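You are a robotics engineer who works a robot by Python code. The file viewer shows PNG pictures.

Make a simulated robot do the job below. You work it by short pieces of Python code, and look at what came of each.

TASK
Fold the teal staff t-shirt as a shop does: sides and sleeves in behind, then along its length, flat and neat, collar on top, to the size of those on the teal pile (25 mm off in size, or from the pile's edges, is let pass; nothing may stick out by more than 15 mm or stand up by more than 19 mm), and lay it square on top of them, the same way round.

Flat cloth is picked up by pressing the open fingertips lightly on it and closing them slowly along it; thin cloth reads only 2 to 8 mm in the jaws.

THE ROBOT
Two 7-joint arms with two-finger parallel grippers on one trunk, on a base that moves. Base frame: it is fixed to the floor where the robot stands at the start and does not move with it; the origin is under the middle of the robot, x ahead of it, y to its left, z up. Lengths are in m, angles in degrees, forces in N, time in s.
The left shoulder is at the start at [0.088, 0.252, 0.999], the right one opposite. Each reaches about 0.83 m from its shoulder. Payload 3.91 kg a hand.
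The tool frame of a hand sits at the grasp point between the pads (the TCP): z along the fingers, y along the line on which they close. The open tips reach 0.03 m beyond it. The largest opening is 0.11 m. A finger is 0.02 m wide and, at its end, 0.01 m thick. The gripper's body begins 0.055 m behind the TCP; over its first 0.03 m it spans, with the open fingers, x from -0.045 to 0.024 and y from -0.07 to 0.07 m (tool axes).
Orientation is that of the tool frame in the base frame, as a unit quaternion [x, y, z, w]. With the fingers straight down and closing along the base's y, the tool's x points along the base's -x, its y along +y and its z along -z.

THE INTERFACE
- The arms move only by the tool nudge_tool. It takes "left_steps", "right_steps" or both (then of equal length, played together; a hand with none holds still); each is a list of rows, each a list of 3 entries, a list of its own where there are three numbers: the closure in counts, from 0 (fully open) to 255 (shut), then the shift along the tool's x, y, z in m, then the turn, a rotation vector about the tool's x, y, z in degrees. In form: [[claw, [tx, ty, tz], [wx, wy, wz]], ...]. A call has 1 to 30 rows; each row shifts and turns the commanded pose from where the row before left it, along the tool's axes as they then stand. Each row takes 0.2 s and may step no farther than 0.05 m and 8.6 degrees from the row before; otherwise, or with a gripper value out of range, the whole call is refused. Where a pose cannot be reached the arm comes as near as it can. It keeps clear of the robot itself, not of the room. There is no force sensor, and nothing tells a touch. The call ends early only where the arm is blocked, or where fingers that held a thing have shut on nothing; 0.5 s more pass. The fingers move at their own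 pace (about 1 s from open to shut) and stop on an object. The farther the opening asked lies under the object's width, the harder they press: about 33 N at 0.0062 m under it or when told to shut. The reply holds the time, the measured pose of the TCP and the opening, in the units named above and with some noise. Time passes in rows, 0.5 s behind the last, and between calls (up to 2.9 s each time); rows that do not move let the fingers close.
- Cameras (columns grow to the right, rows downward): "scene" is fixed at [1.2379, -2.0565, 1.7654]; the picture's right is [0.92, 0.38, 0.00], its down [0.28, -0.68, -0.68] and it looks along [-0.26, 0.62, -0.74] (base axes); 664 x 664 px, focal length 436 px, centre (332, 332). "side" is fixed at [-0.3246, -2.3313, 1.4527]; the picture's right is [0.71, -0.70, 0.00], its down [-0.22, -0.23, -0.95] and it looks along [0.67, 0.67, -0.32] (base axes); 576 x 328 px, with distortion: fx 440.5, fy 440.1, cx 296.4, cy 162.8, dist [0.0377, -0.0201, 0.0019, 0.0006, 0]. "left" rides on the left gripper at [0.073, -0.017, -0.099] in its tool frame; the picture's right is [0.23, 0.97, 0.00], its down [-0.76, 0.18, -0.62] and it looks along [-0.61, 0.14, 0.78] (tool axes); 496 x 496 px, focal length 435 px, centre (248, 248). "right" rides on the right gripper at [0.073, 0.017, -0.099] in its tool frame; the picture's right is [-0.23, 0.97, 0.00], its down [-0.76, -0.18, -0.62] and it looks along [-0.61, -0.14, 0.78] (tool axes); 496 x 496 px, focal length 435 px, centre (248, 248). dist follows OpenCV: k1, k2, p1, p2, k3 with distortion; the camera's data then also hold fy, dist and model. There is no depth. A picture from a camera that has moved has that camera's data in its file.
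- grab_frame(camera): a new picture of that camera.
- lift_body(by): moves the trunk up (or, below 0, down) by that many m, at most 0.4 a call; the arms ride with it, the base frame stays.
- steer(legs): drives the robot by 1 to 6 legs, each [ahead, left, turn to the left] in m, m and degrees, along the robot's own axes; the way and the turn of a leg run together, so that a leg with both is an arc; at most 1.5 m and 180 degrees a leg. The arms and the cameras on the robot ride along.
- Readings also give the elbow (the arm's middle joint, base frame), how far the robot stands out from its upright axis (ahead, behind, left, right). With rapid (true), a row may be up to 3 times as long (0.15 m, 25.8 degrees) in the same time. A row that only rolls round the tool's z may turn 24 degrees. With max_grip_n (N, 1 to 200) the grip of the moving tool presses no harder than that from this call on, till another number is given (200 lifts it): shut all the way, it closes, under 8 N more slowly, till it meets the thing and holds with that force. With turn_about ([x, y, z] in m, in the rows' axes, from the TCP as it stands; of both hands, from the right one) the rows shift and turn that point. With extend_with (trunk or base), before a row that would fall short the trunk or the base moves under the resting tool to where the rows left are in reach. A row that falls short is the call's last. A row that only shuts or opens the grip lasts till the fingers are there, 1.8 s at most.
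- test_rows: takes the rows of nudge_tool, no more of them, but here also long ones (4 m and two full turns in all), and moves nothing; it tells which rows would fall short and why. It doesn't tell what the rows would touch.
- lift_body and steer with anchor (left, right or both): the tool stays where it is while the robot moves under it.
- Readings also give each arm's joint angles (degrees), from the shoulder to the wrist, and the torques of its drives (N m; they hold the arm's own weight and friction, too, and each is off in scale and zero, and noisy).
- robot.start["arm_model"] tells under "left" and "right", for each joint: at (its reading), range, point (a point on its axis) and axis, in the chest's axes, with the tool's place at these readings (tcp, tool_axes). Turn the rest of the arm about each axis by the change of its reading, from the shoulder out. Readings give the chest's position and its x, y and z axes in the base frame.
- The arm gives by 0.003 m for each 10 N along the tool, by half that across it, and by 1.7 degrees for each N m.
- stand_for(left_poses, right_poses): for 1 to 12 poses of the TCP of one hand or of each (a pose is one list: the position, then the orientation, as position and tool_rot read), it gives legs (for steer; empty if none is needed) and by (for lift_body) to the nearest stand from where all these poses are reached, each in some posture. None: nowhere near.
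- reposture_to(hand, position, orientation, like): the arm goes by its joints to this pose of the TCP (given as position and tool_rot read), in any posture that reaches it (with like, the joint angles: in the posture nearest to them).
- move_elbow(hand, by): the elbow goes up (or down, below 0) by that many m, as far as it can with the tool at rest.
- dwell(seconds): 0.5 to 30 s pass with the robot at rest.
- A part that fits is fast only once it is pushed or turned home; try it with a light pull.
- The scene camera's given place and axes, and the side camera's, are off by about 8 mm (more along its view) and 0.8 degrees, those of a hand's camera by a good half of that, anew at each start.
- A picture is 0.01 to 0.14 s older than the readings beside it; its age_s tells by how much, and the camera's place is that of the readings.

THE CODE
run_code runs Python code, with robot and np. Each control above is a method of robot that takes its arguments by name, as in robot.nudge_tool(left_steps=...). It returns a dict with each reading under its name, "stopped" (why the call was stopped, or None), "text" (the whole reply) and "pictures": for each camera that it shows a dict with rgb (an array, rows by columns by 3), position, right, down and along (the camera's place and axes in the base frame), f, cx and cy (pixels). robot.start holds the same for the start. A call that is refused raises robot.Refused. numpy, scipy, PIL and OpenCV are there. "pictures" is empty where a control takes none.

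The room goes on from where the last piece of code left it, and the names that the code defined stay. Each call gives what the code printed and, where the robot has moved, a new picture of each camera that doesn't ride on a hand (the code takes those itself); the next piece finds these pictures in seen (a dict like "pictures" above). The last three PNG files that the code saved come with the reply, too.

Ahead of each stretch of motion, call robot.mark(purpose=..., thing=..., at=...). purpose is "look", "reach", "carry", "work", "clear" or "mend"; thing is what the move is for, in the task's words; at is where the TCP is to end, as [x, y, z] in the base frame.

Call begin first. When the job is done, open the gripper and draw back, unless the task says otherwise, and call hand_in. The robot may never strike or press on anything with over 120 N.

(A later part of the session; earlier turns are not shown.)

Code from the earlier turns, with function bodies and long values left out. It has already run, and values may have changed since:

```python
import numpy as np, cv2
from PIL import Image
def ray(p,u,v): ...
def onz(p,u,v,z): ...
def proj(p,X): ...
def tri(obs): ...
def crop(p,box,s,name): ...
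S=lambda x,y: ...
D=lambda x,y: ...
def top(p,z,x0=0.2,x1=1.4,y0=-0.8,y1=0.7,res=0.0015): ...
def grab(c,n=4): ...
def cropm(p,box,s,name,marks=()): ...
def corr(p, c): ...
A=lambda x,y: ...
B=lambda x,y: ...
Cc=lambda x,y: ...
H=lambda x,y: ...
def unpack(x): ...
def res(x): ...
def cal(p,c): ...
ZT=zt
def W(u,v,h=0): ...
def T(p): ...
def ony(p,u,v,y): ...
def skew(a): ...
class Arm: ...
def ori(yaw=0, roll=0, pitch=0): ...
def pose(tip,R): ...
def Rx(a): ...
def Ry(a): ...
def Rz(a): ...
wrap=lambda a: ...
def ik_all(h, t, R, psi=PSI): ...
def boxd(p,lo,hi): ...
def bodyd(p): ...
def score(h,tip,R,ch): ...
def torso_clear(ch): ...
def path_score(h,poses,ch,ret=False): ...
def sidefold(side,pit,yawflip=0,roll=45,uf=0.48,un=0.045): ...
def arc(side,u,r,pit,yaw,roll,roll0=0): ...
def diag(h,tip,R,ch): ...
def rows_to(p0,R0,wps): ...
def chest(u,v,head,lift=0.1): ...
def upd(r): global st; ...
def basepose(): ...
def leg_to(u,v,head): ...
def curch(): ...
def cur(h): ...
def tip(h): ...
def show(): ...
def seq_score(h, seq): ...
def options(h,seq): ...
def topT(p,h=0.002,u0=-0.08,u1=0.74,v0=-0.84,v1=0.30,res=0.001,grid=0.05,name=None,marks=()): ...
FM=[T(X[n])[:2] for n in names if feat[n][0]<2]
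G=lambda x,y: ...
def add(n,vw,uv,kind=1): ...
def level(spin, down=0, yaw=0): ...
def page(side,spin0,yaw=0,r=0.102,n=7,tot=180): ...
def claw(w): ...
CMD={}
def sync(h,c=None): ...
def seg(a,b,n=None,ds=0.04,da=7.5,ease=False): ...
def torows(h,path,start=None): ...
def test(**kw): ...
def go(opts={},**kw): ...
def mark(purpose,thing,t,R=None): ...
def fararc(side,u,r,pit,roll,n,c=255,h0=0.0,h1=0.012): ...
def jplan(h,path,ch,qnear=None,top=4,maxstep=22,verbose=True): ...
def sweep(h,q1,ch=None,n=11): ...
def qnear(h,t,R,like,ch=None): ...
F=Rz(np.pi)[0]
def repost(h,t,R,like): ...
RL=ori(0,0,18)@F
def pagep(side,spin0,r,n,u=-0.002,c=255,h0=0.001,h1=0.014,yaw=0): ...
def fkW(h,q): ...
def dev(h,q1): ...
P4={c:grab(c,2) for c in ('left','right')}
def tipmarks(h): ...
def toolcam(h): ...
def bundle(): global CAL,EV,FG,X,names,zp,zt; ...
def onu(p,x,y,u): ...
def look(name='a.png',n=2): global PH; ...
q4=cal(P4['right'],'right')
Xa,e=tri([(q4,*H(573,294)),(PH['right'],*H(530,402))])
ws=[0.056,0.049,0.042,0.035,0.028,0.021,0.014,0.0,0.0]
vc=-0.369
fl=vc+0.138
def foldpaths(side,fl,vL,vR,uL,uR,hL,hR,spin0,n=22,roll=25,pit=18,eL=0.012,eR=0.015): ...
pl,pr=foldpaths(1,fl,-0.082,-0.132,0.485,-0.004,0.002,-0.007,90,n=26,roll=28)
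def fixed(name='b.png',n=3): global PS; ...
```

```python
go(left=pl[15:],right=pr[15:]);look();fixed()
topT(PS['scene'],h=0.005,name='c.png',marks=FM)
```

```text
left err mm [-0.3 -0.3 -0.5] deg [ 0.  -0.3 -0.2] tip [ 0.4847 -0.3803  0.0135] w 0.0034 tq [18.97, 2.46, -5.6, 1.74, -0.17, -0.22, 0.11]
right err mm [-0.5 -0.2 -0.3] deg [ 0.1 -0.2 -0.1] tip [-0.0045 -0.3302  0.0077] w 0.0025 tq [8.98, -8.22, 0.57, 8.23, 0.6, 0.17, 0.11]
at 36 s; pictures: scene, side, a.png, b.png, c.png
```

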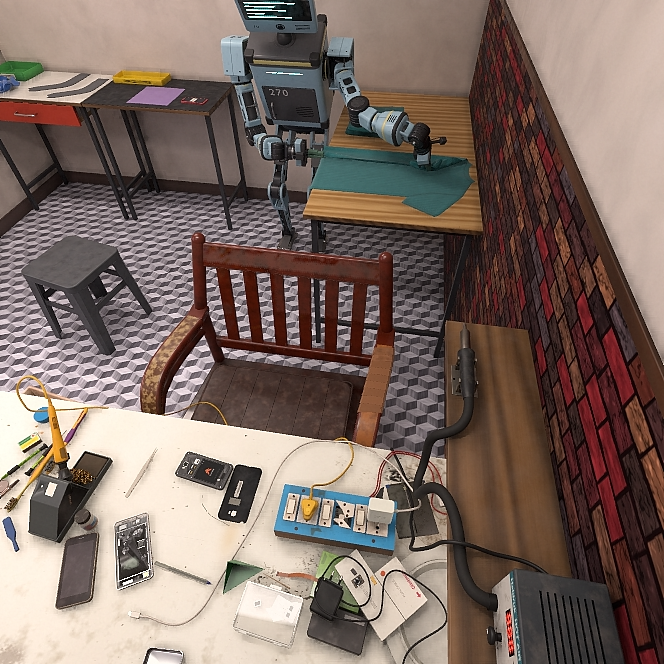

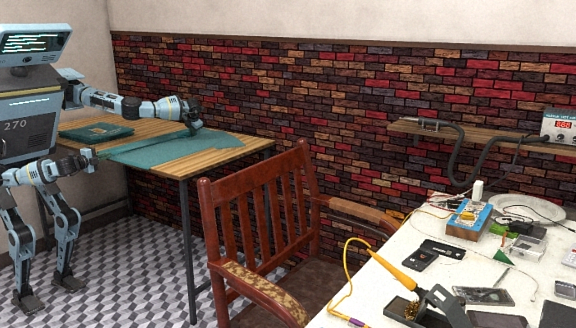

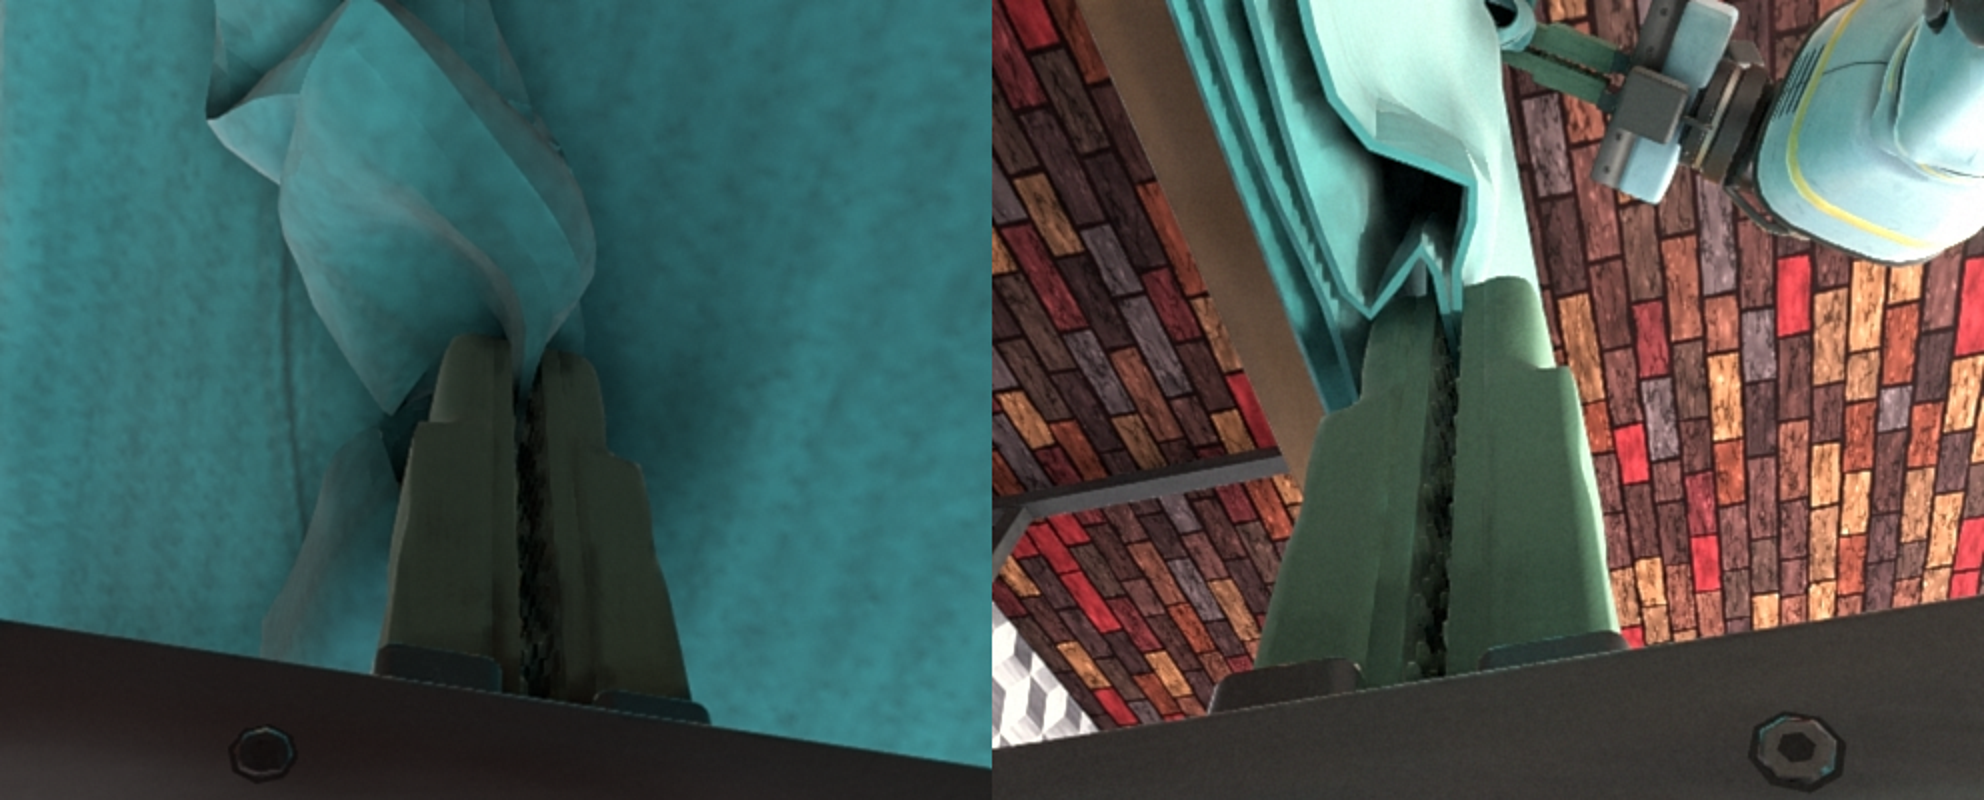

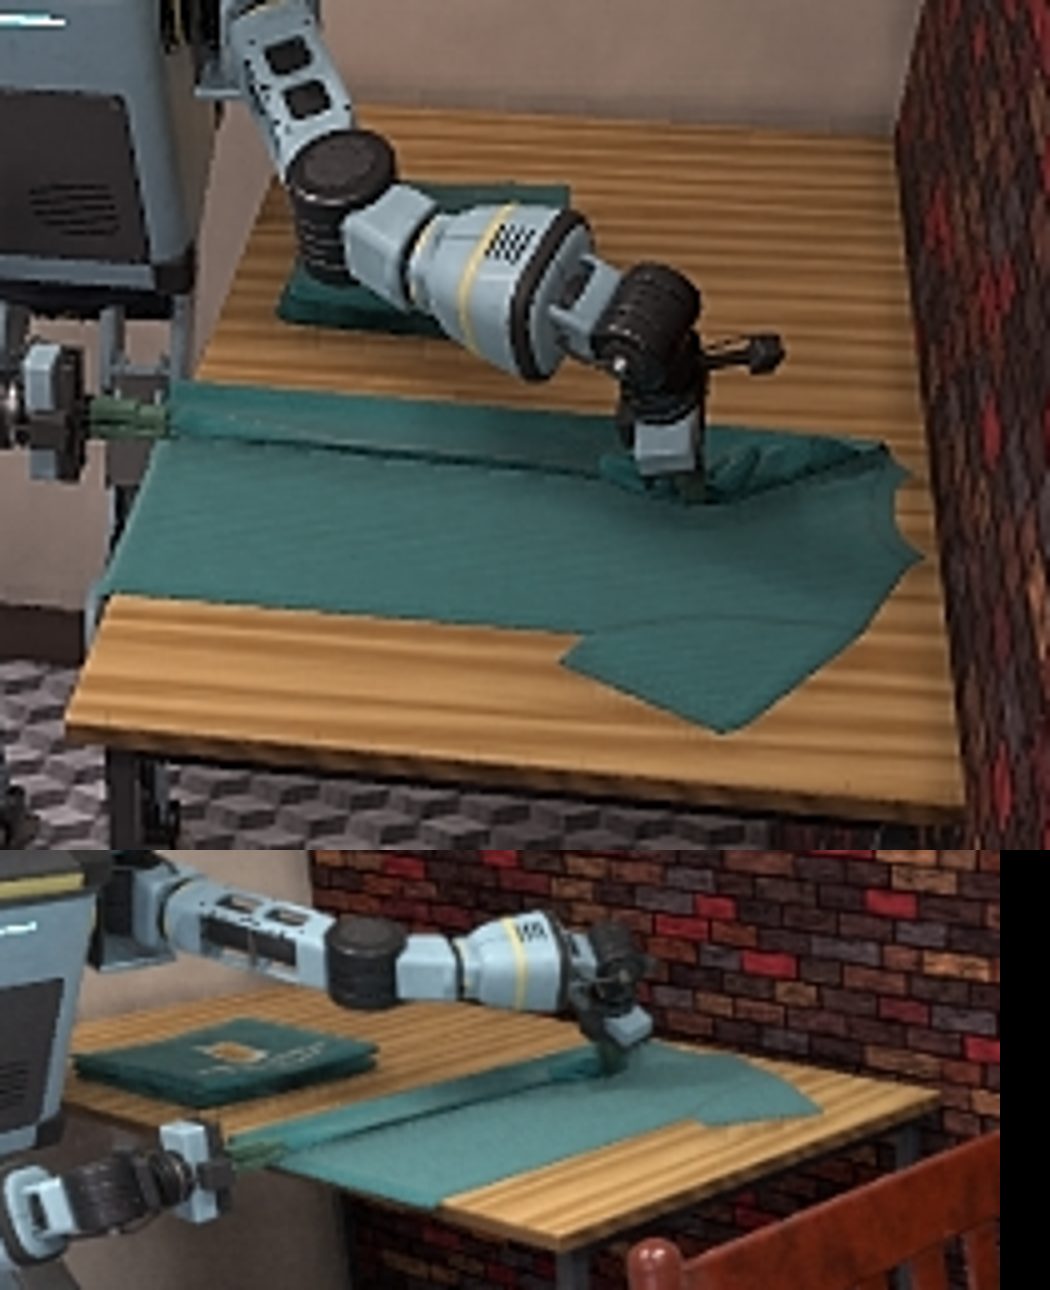

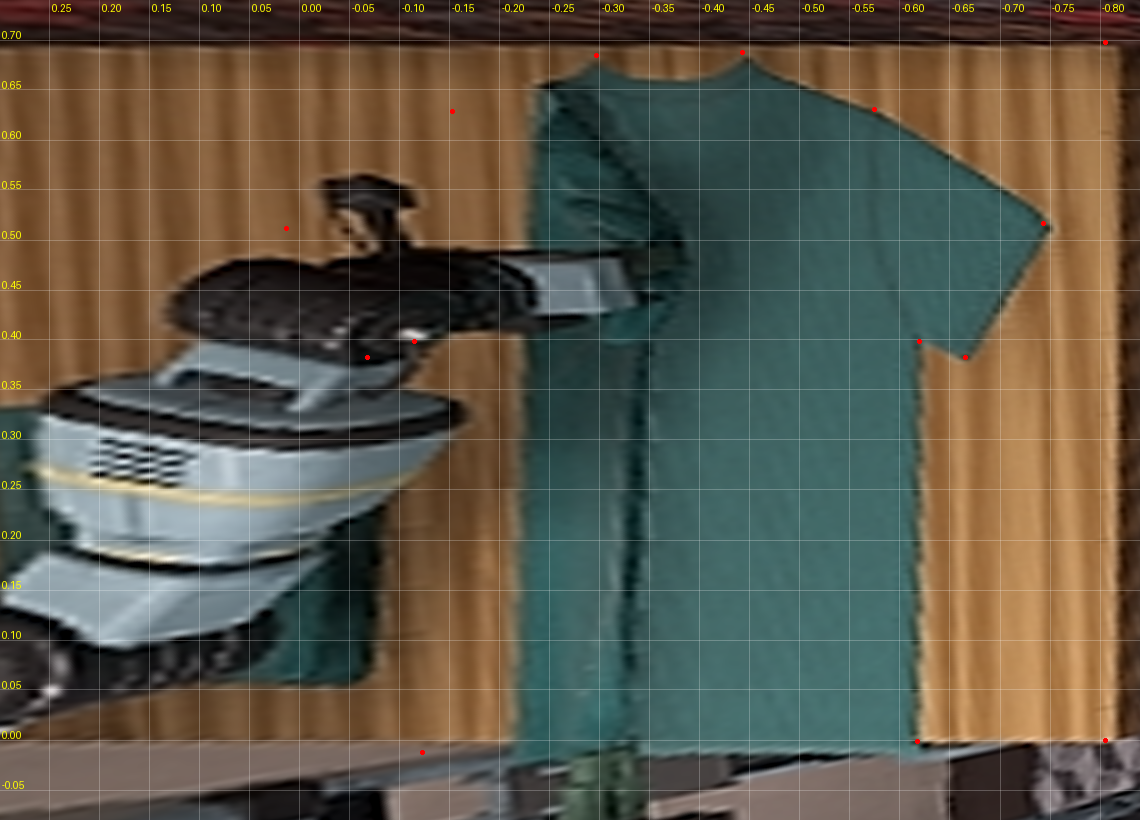

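```python
a=topT(PS['scene'],h=0.0,v0=-0.45,v1=0.0,u0=-0.05,u1=0.7);b=topT(PS['side'],h=0.0,v0=-0.45,v1=0.0,u0=-0.05,u1=0.7)
im=Image.new('RGB',(900,750));im.paste(a,(0,0));im.paste(b,(450,0));im=im.resize((1350,1125));im.save('a.png')
for c in PS: print(c,T(PS[c]['position']).round(3))
print('cam',T(PH['right']['position']).round(4))
for nm,xy in dict(kink1=(378,315),kink2=(430,250),entr=(452,335),B1=(475,185),B2=(380,147),B3=(340,105),B0=(313,0),A0=(255,0),p2=(212,0),p1=(180,0),p1b=(330,412),slab=(90,0)).items(): print(nm,onu(PH['right'],*H(*xy),-0.014 if nm!='slab' else -0.003).round(4))
```

```text
scene [ 0.371 -2.279  0.969]
side [-1.216 -2.204  0.658]
cam [-0.1257 -0.2654  0.0264]
kink1 [-0.014  -0.3167 -0.0039]
kink2 [-0.014  -0.3092  0.0059]
entr [-0.014  -0.3221  0.0055]
B1 [-0.014  -0.3021  0.014 ]
B2 [-0.014  -0.2948  0.0036]
B3 [-0.014  -0.289   0.0004]
B0 [-0.014  -0.2777  0.0013]
A0 [-0.014  -0.2762 -0.0051]
p2 [-0.014  -0.275  -0.0099]
p1 [-0.014  -0.2742 -0.0134]
p1b [-0.014  -0.3306 -0.0162]
slab [-0.003  -0.2725 -0.0282]
at 36 s; pictures: a.png
```

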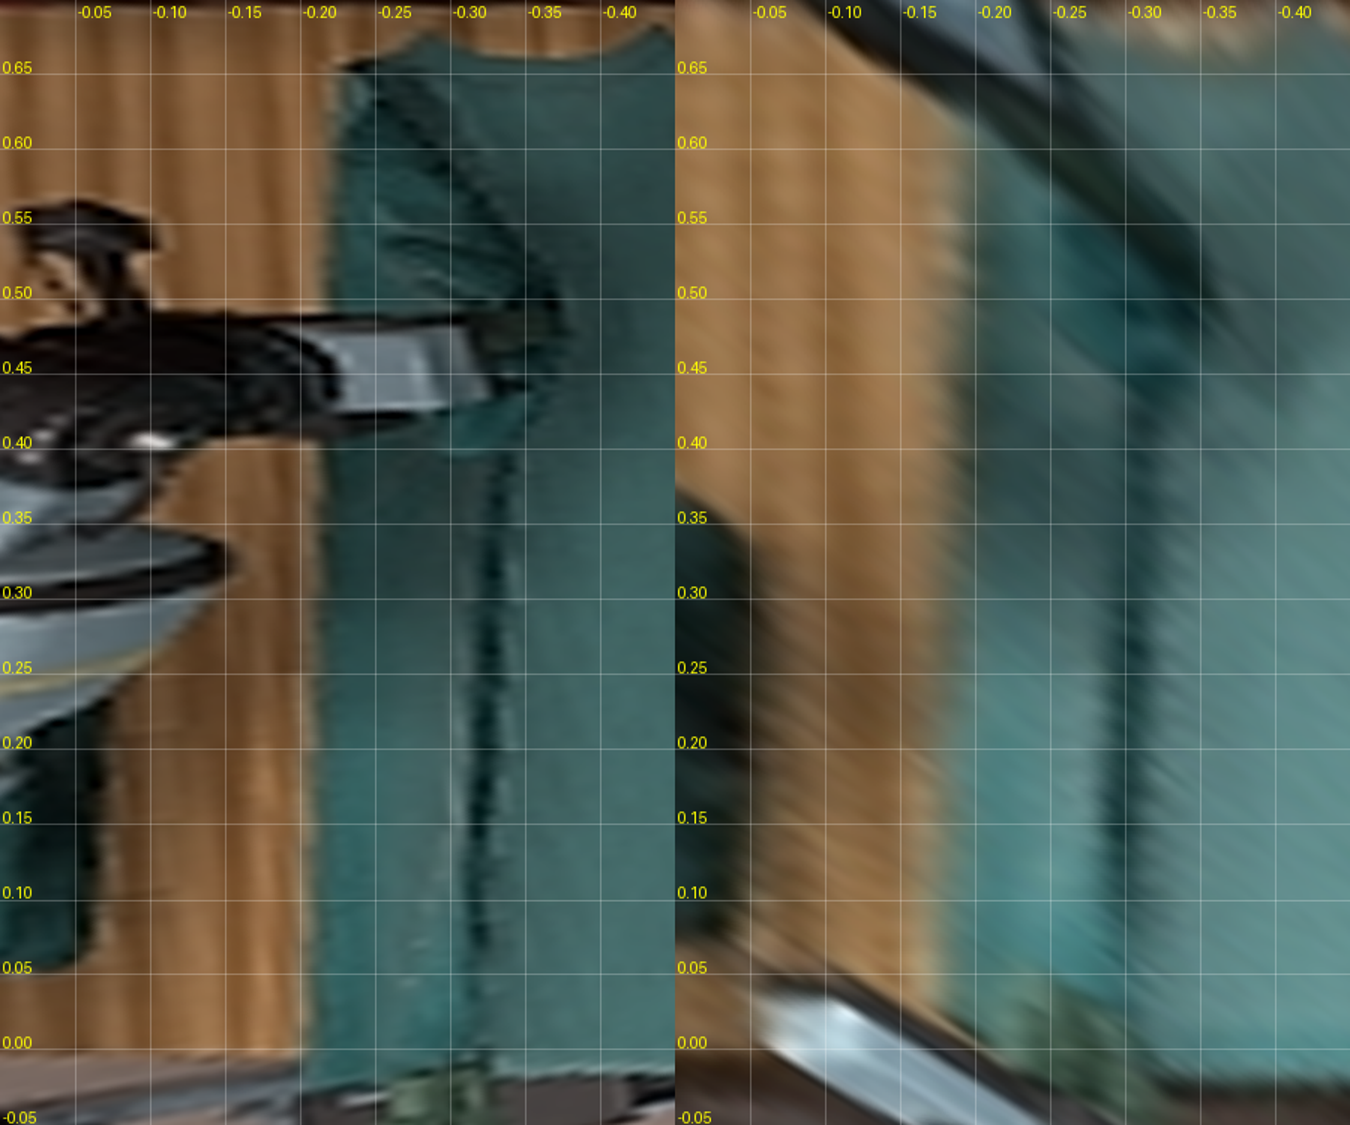

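```python
for xy in ((0,0),(0,100),(0,300),(0,600),(285,250),(300,500),(208,120),(392,413),(350,0),(595,250)):
    print(xy,[T(onz(PH['left'],*H(*xy),ZT+h)).round(3) for h in (0.008,0.02)])
print(T(PH['left']['position']))
Image.fromarray(PH['left']['rgb'][:320,:160]).resize((480,960),Image.BICUBIC).save('a.png')
cropm(grab('scene',8),(310,135,480,185),10,'b.png')
cropm(grab('side',8),(80,120,220,170),10,'c.png')
```

```text
(0, 0) [array([ 0.53 , -0.246,  0.008]), array([ 0.529, -0.261,  0.02 ])]
(0, 100) [array([ 0.51 , -0.247,  0.008]), array([ 0.511, -0.262,  0.02 ])]
(0, 300) [array([ 0.466, -0.249,  0.008]), array([ 0.471, -0.264,  0.02 ])]
(0, 600) [array([ 0.387, -0.252,  0.008]), array([ 0.398, -0.266,  0.02 ])]
(285, 250) [array([ 0.496, -0.326,  0.008]), array([ 0.498, -0.334,  0.02 ])]
(300, 500) [array([ 0.447, -0.338,  0.008]), array([ 0.453, -0.345,  0.02 ])]
(208, 120) [array([ 0.516, -0.304,  0.008]), array([ 0.516, -0.314,  0.02 ])]
(392, 413) [array([ 0.472, -0.355,  0.008]), array([ 0.476, -0.361,  0.02 ])]
(350, 0) [array([ 0.541, -0.332,  0.008]), array([ 0.539, -0.34 ,  0.02 ])]
(595, 250) [array([ 0.511, -0.387,  0.008]), array([ 0.511, -0.391,  0.02 ])]
[ 0.51853372 -0.4309948   0.15501326]
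at 36 s; pictures: a.png, b.png, c.png
```

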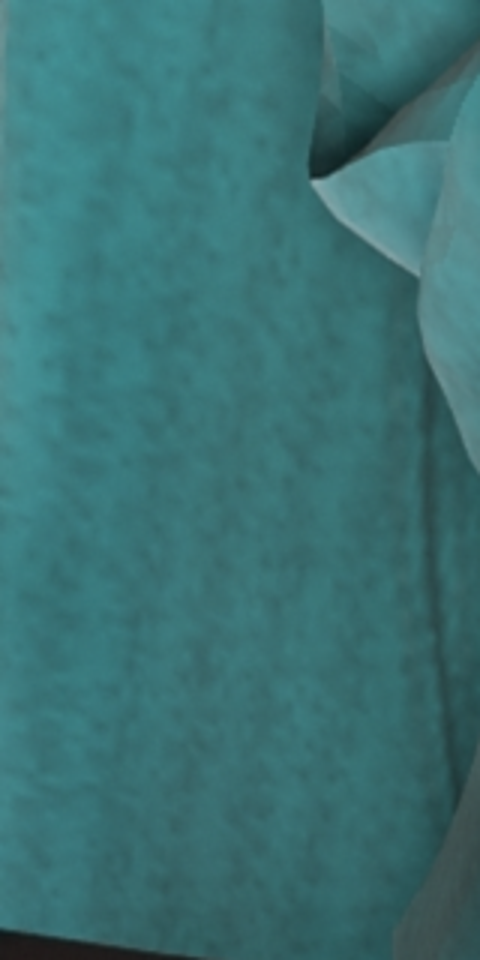

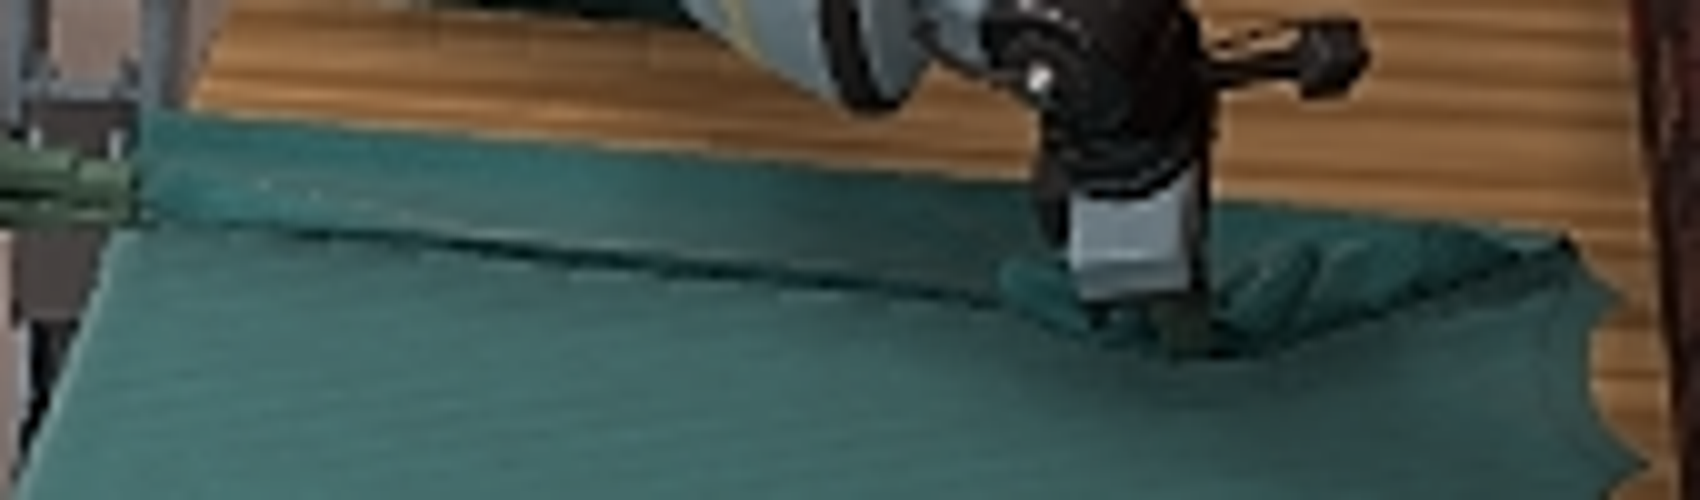

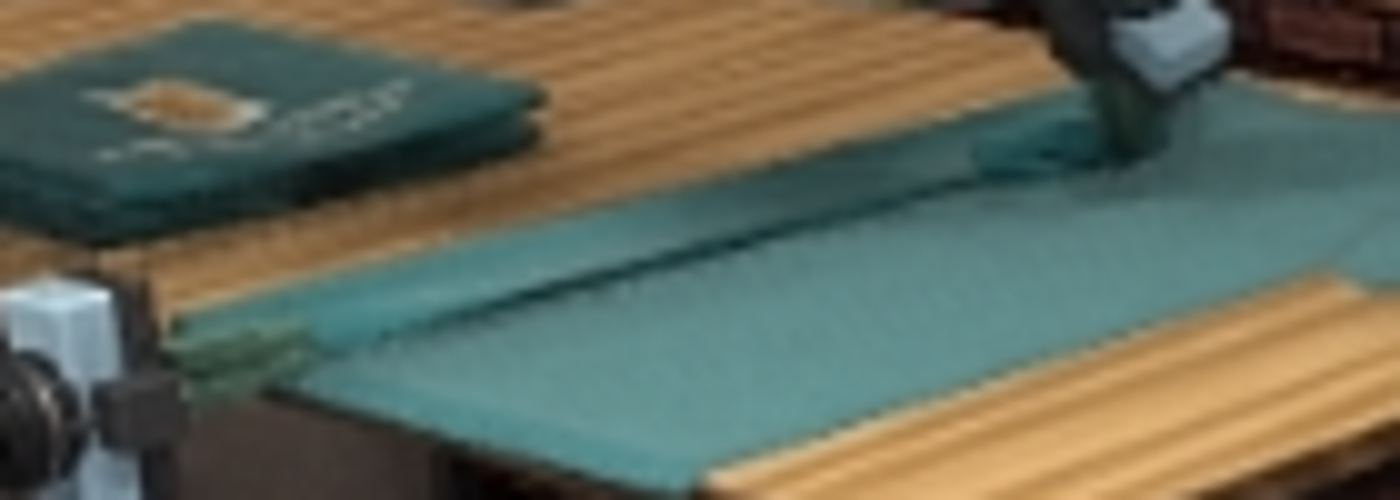

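```python
from scipy.interpolate import PchipInterpolator
def through(keys,ns):
    # keys: rows of numbers; ns: rows between keys; smooth interpolation
    t=np.r_[0,np.cumsum(ns)];return PchipInterpolator(t,np.array(keys,float))(np.arange(1,t[-1]+1))
ns=[4,5,5,4,2]
kl=through([[-0.380,0.014,28],[-0.325,0.085,22],[-0.215,0.122,14],[-0.290,0.080,21],[-0.358,0.028,28],[-0.378,0.015,28]],ns)
kr=through([[-0.330,0.008,180],[-0.300,0.052,148],[-0.222,0.074,108],[-0.272,0.048,146],[-0.316,0.016,176],[-0.329,0.008,180]],ns)
pl=[(W(0.485,v,h),ori(0,-r,18)@F,255) for v,h,r in kl]
pr=[(W(-0.004,v,h),level(90+s),255) for v,h,s in kr]
print(np.abs(np.diff(kr[:,2])).max())
test(left=pl,right=pr)
mark('mend','teal staff t-shirt, lay the left fold again further out',pl[-1][0],pl[-1][1])
try:
    go(left=pl,right=pr);look();fixed()
    topT(PS['scene'],h=0.0,v0=-0.45,v1=0.0,u0=-0.05,u1=0.7).resize((675,1125)).save('c.png')
except robot.Refused as e: print(e)
```

```text
10.560000000000002
every row is in reach
row 5 steps farther than a row can; nothing moved
at 36 s; pictures: scene, side
```

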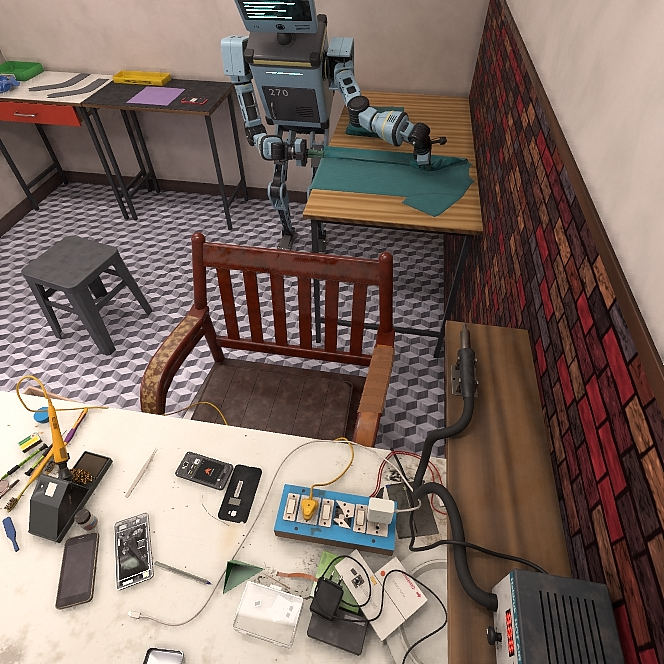

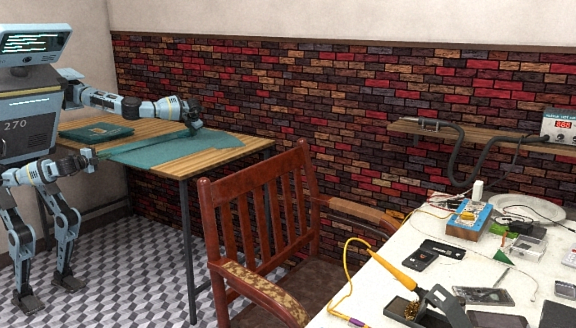

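```python
ns=[5,7,7,5,2]
kl=through([[-0.380,0.014,28],[-0.325,0.085,22],[-0.215,0.122,14],[-0.290,0.080,21],[-0.358,0.028,28],[-0.378,0.015,28]],ns)
kr=through([[-0.330,0.008,180],[-0.300,0.052,150],[-0.222,0.074,110],[-0.272,0.048,146],[-0.316,0.016,176],[-0.329,0.008,180]],ns)
pl=[(W(0.485,v,h),ori(0,-r,18)@F,255) for v,h,r in kl]
pr=[(W(-0.004,v,h),level(90+s),255) for v,h,s in kr]
print(np.abs(np.diff(kr[:,2])).max())
go(left=pl,right=pr);look();fixed()
topT(PS['scene'],h=0.0,v0=-0.45,v1=0.0,u0=-0.05,u1=0.7).resize((675,1125)).save('c.png')
```

```text
7.574162054819965
left err mm [ 0.  -0.2 -0. ] deg [-0.1  0.1 -0.3] tip [ 0.485  -0.3782  0.015 ] w 0.0034 tq [18.92, 1.88, -5.67, 1.6, -0.12, -0.25, 0.1]
right err mm [-0.2  0.1  0.5] deg [-0.2 -0.2 -0. ] tip [-0.0042 -0.3289  0.0085] w 0.0025 tq [8.57, -8.73, 0.77, 8.62, 0.62, 0.36, 0.06]
at 42 s; pictures: scene, side, a.png, b.png, c.png
```

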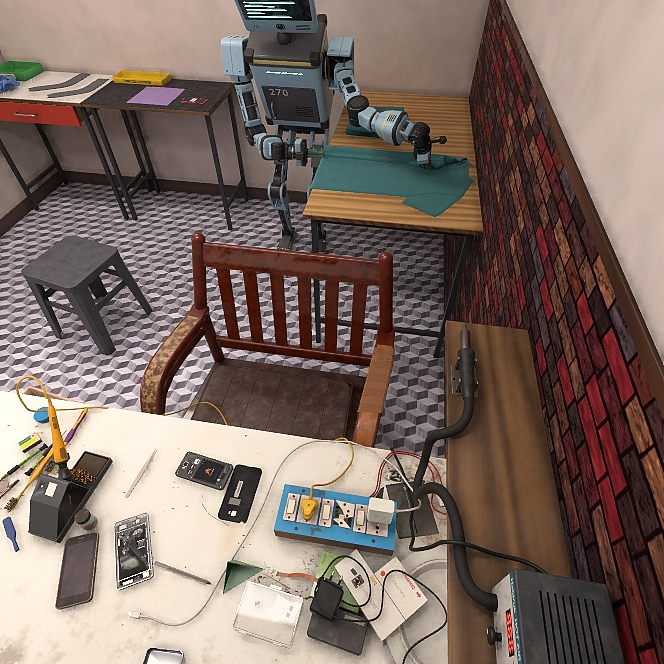

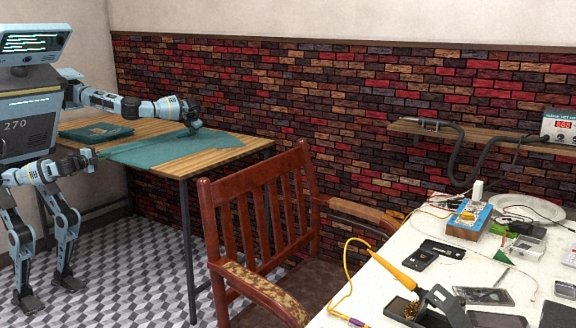

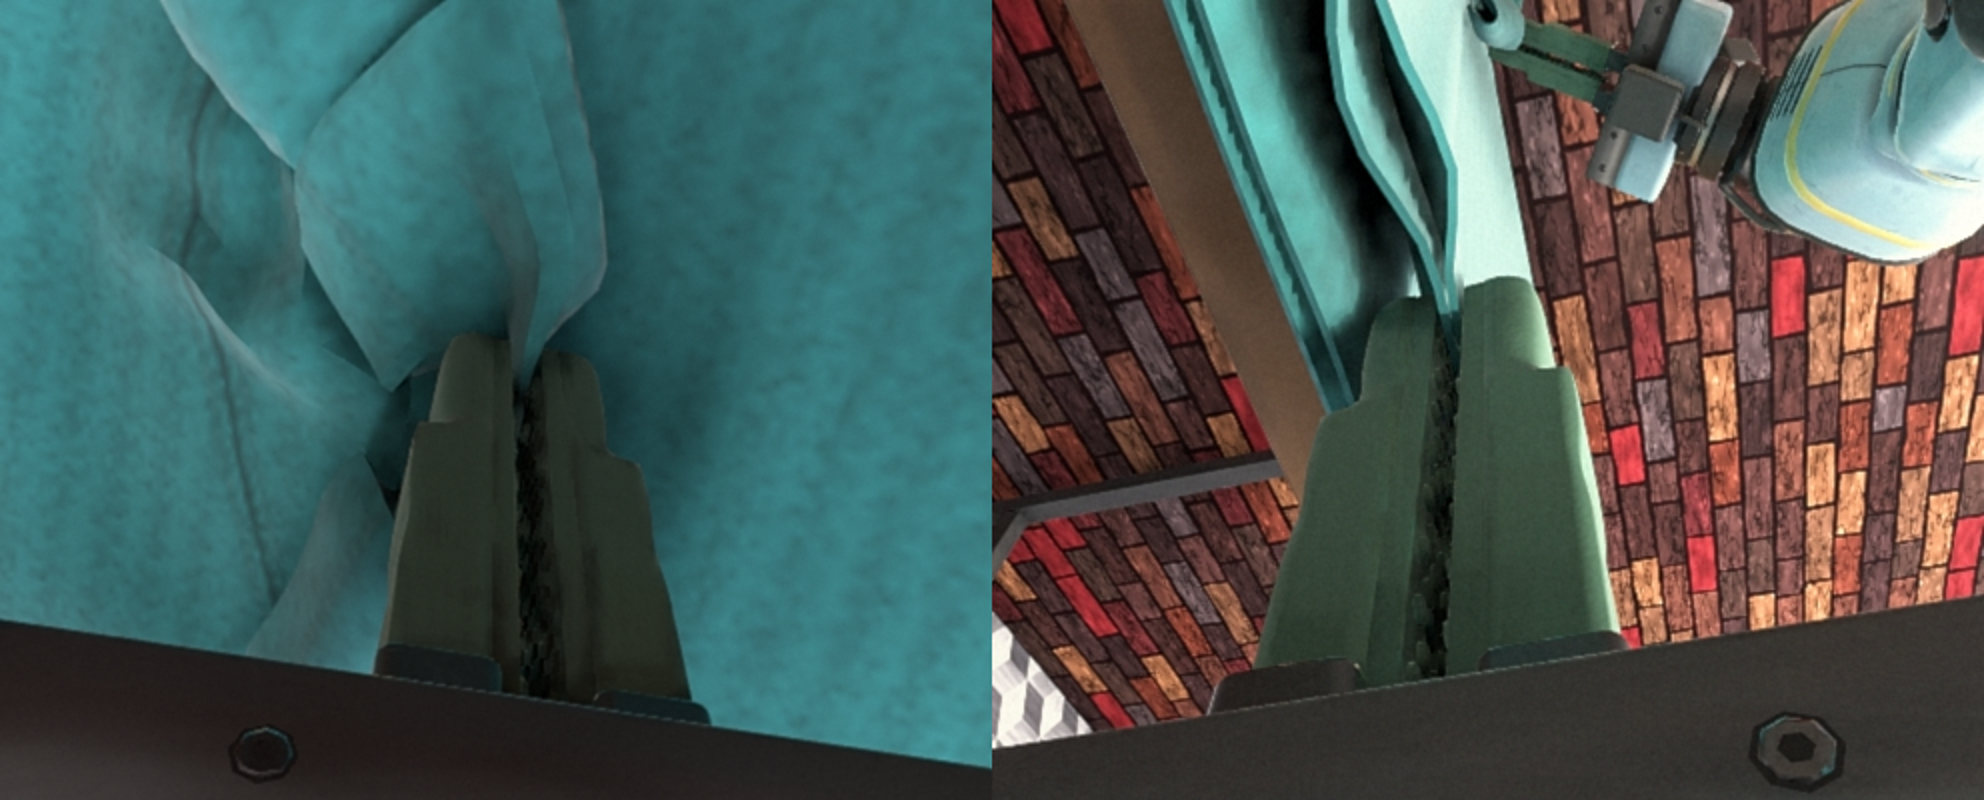

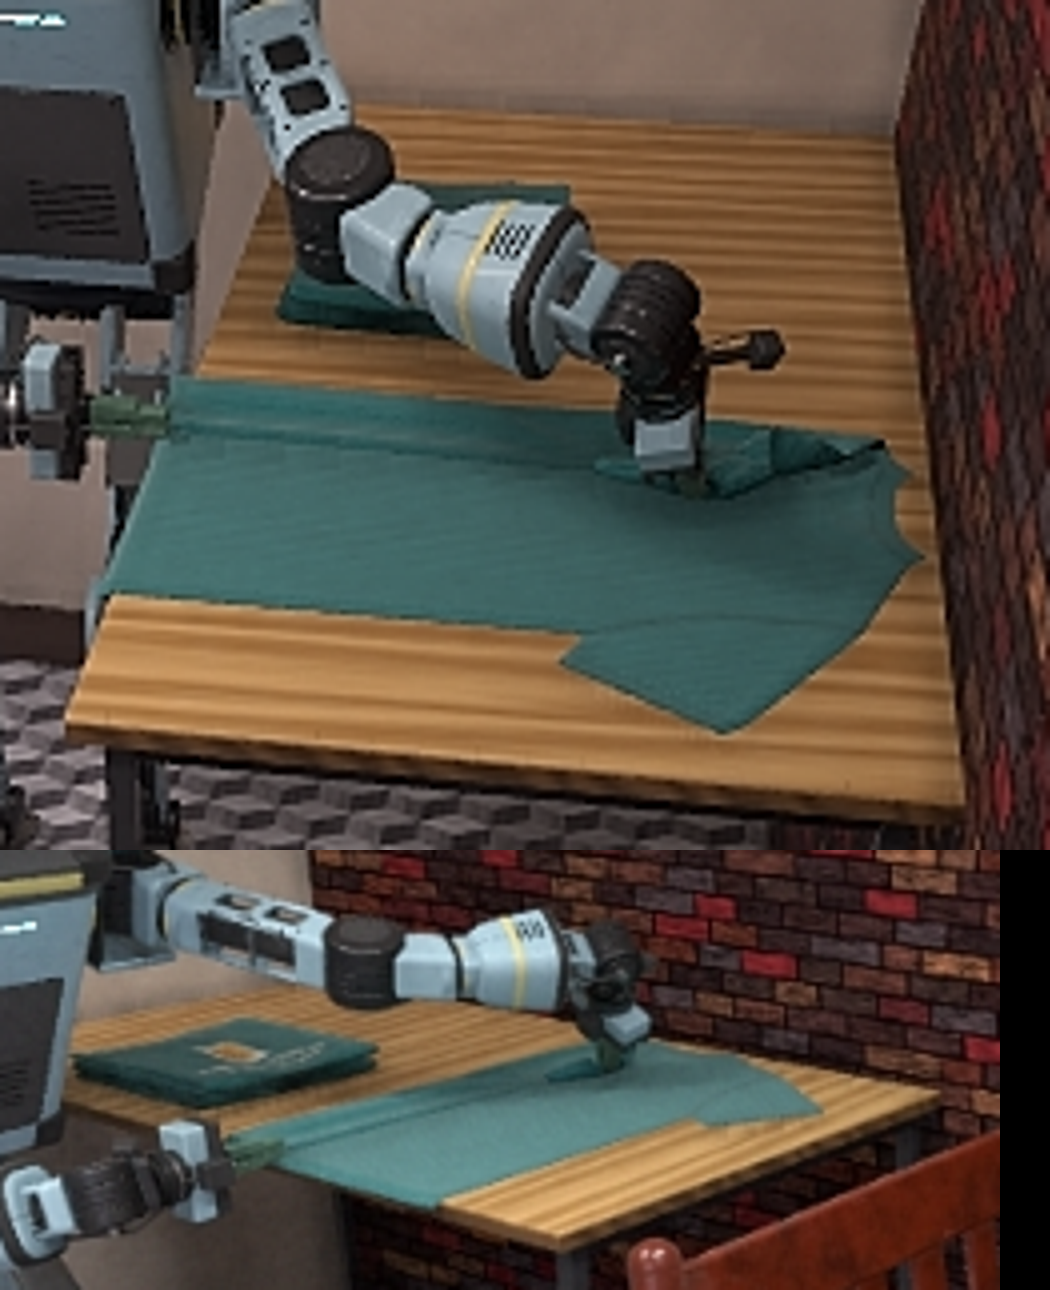

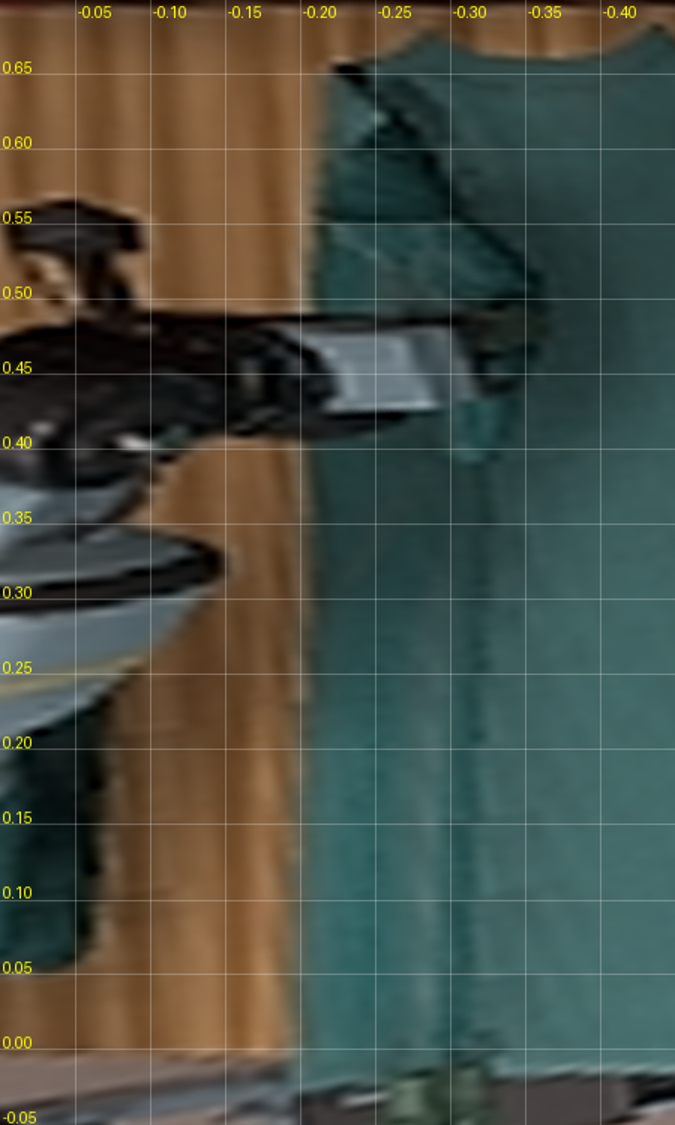

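```python
RLe=ori(0,-20,18)@F
pl=seg(CMD['left'],(W(0.485,-0.392,0.019),RLe,claw(0.034)),4);pl[0]=(pl[0][0],pl[0][1],claw(0.014));pl[1]=(pl[1][0],pl[1][1],claw(0.02))
pr=[(W(-0.004,-0.329,0.011),level(270),claw(0.016)),(W(-0.005,-0.329,0.013),level(270),claw(0.02)),(W(-0.02,-0.329,0.013),level(270),claw(0.024)),(W(-0.045,-0.329,0.013),level(270),claw(0.03))]
mark('clear','teal staff t-shirt',pl[-1][0],pl[-1][1])
go(left=pl,right=pr);look();fixed()
```

```text
left err mm [ 0.3 -0.1  0.3] deg [ 0.1  0.2 -0.2] tip [ 0.4853 -0.3921  0.0193] w 0.0338 tq [18.29, 1.82, -6.62, 0.75, -0.15, -0.23, 0.15]
right err mm [-0.3  0.3  0.6] deg [-0.1 -0.2 -0.1] tip [-0.0453 -0.3287  0.0136] w 0.0298 tq [8.7, -6.99, 1.36, 7.97, 0.81, 0.21, -0.02]
at 43 s; pictures: scene, side, a.png, b.png
```

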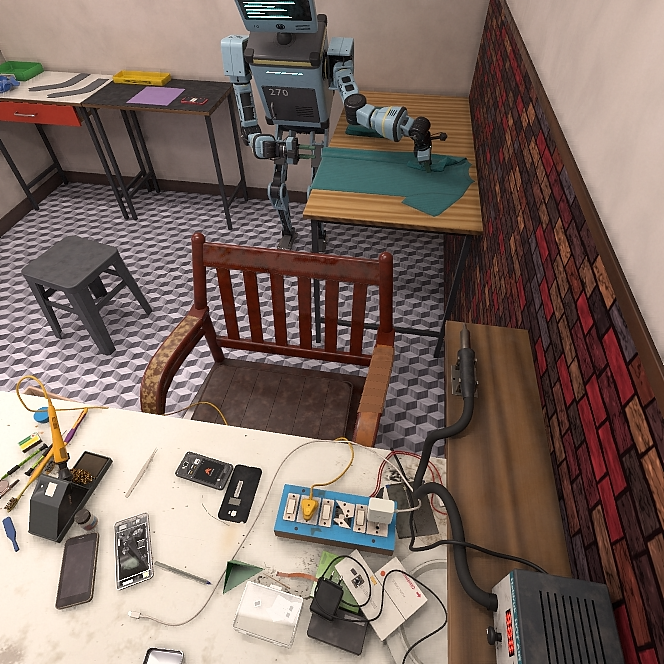

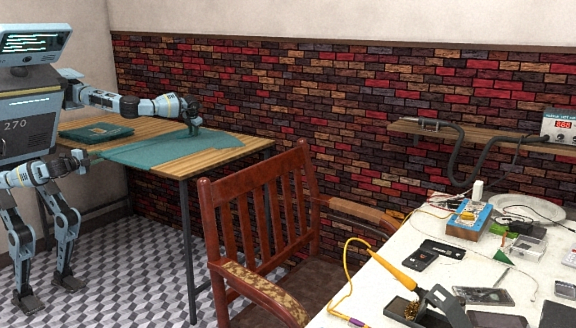

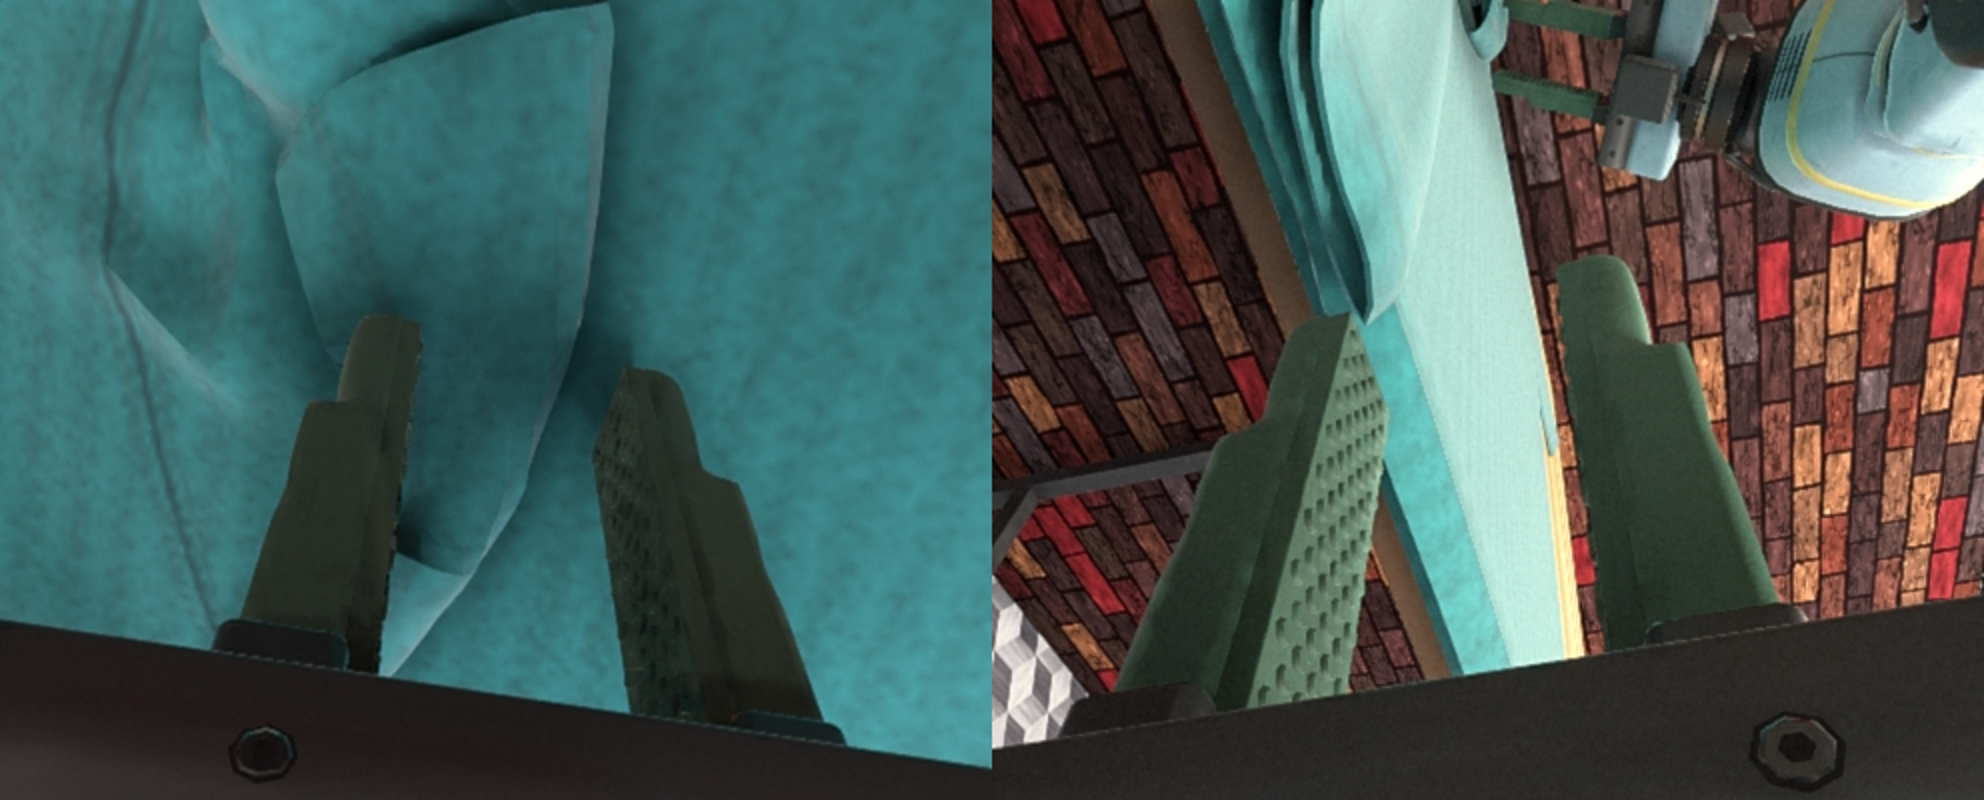

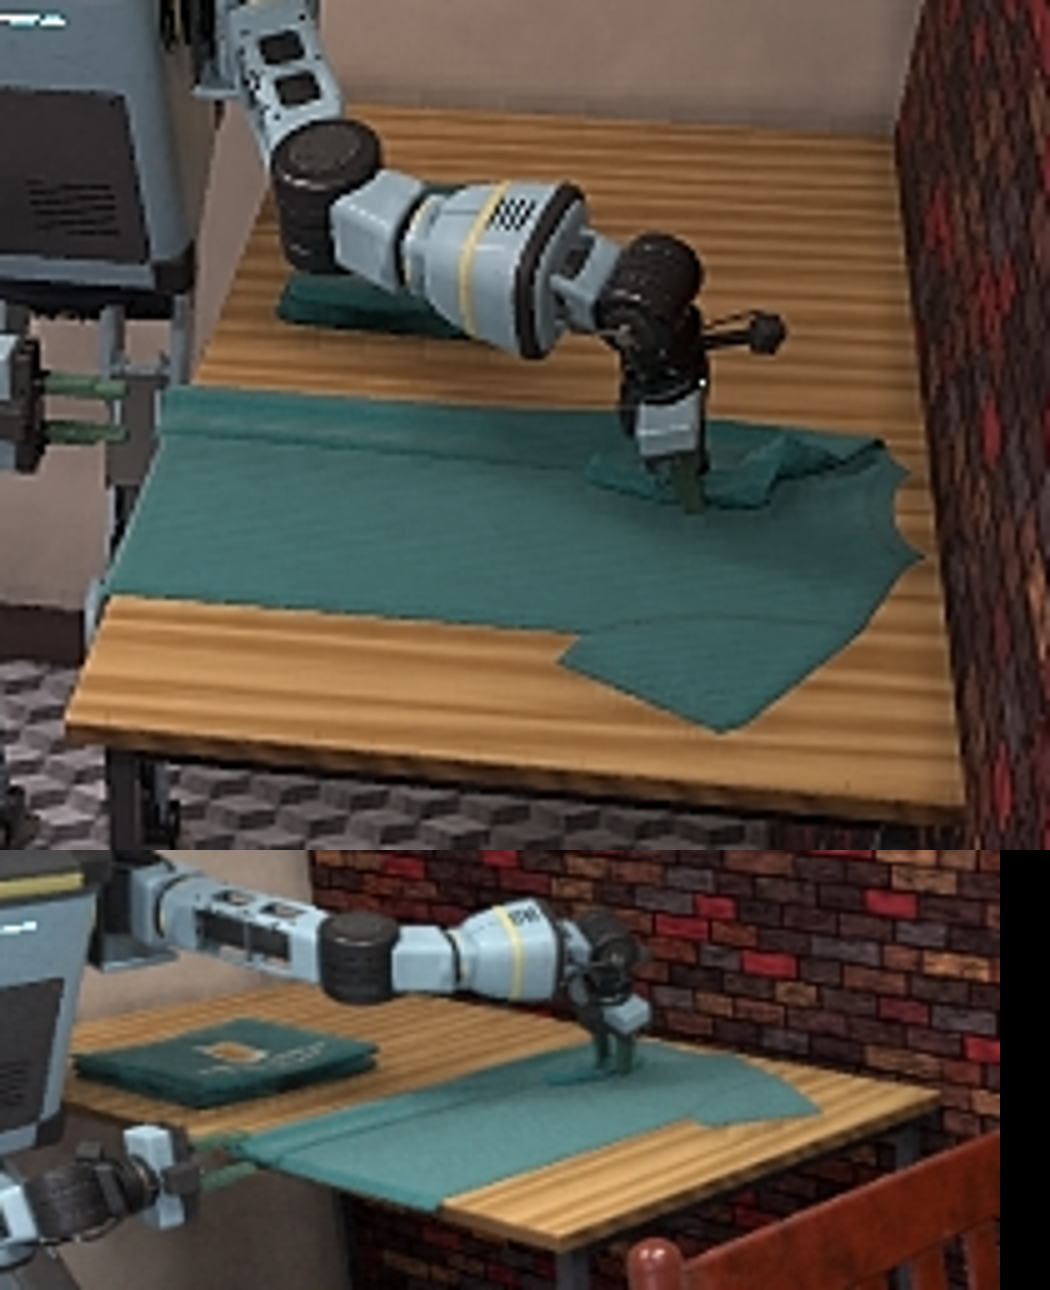

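```python
P5=PH
pl=seg(CMD['left'],(W(0.485,-0.385,0.045),ori(0,-14,18)@F,claw(0.034)),2);pl+=seg(pl[-1],(W(0.50,-0.345,0.07),RL,claw(0.05)),3)
mark('mend','teal staff t-shirt, doubled end of the left sleeve',pl[-1][0],pl[-1][1])
go(left=pl);look();fixed()
topT(PH['left'],h=0.012,u0=0.3,u1=0.7,v0=-0.52,v1=-0.18,res=0.0004,grid=0.02,name='c.png')
```

```text
left err mm [-0.  -0.2 -0. ] deg [-0.  -0.1  0.1] tip [ 0.5    -0.3452  0.07  ] w 0.0496 tq [16.25, -0.49, -8.23, -0.09, 0.45, -0.49, 0.11]
at 45 s; pictures: scene, side, a.png, b.png, c.png
```

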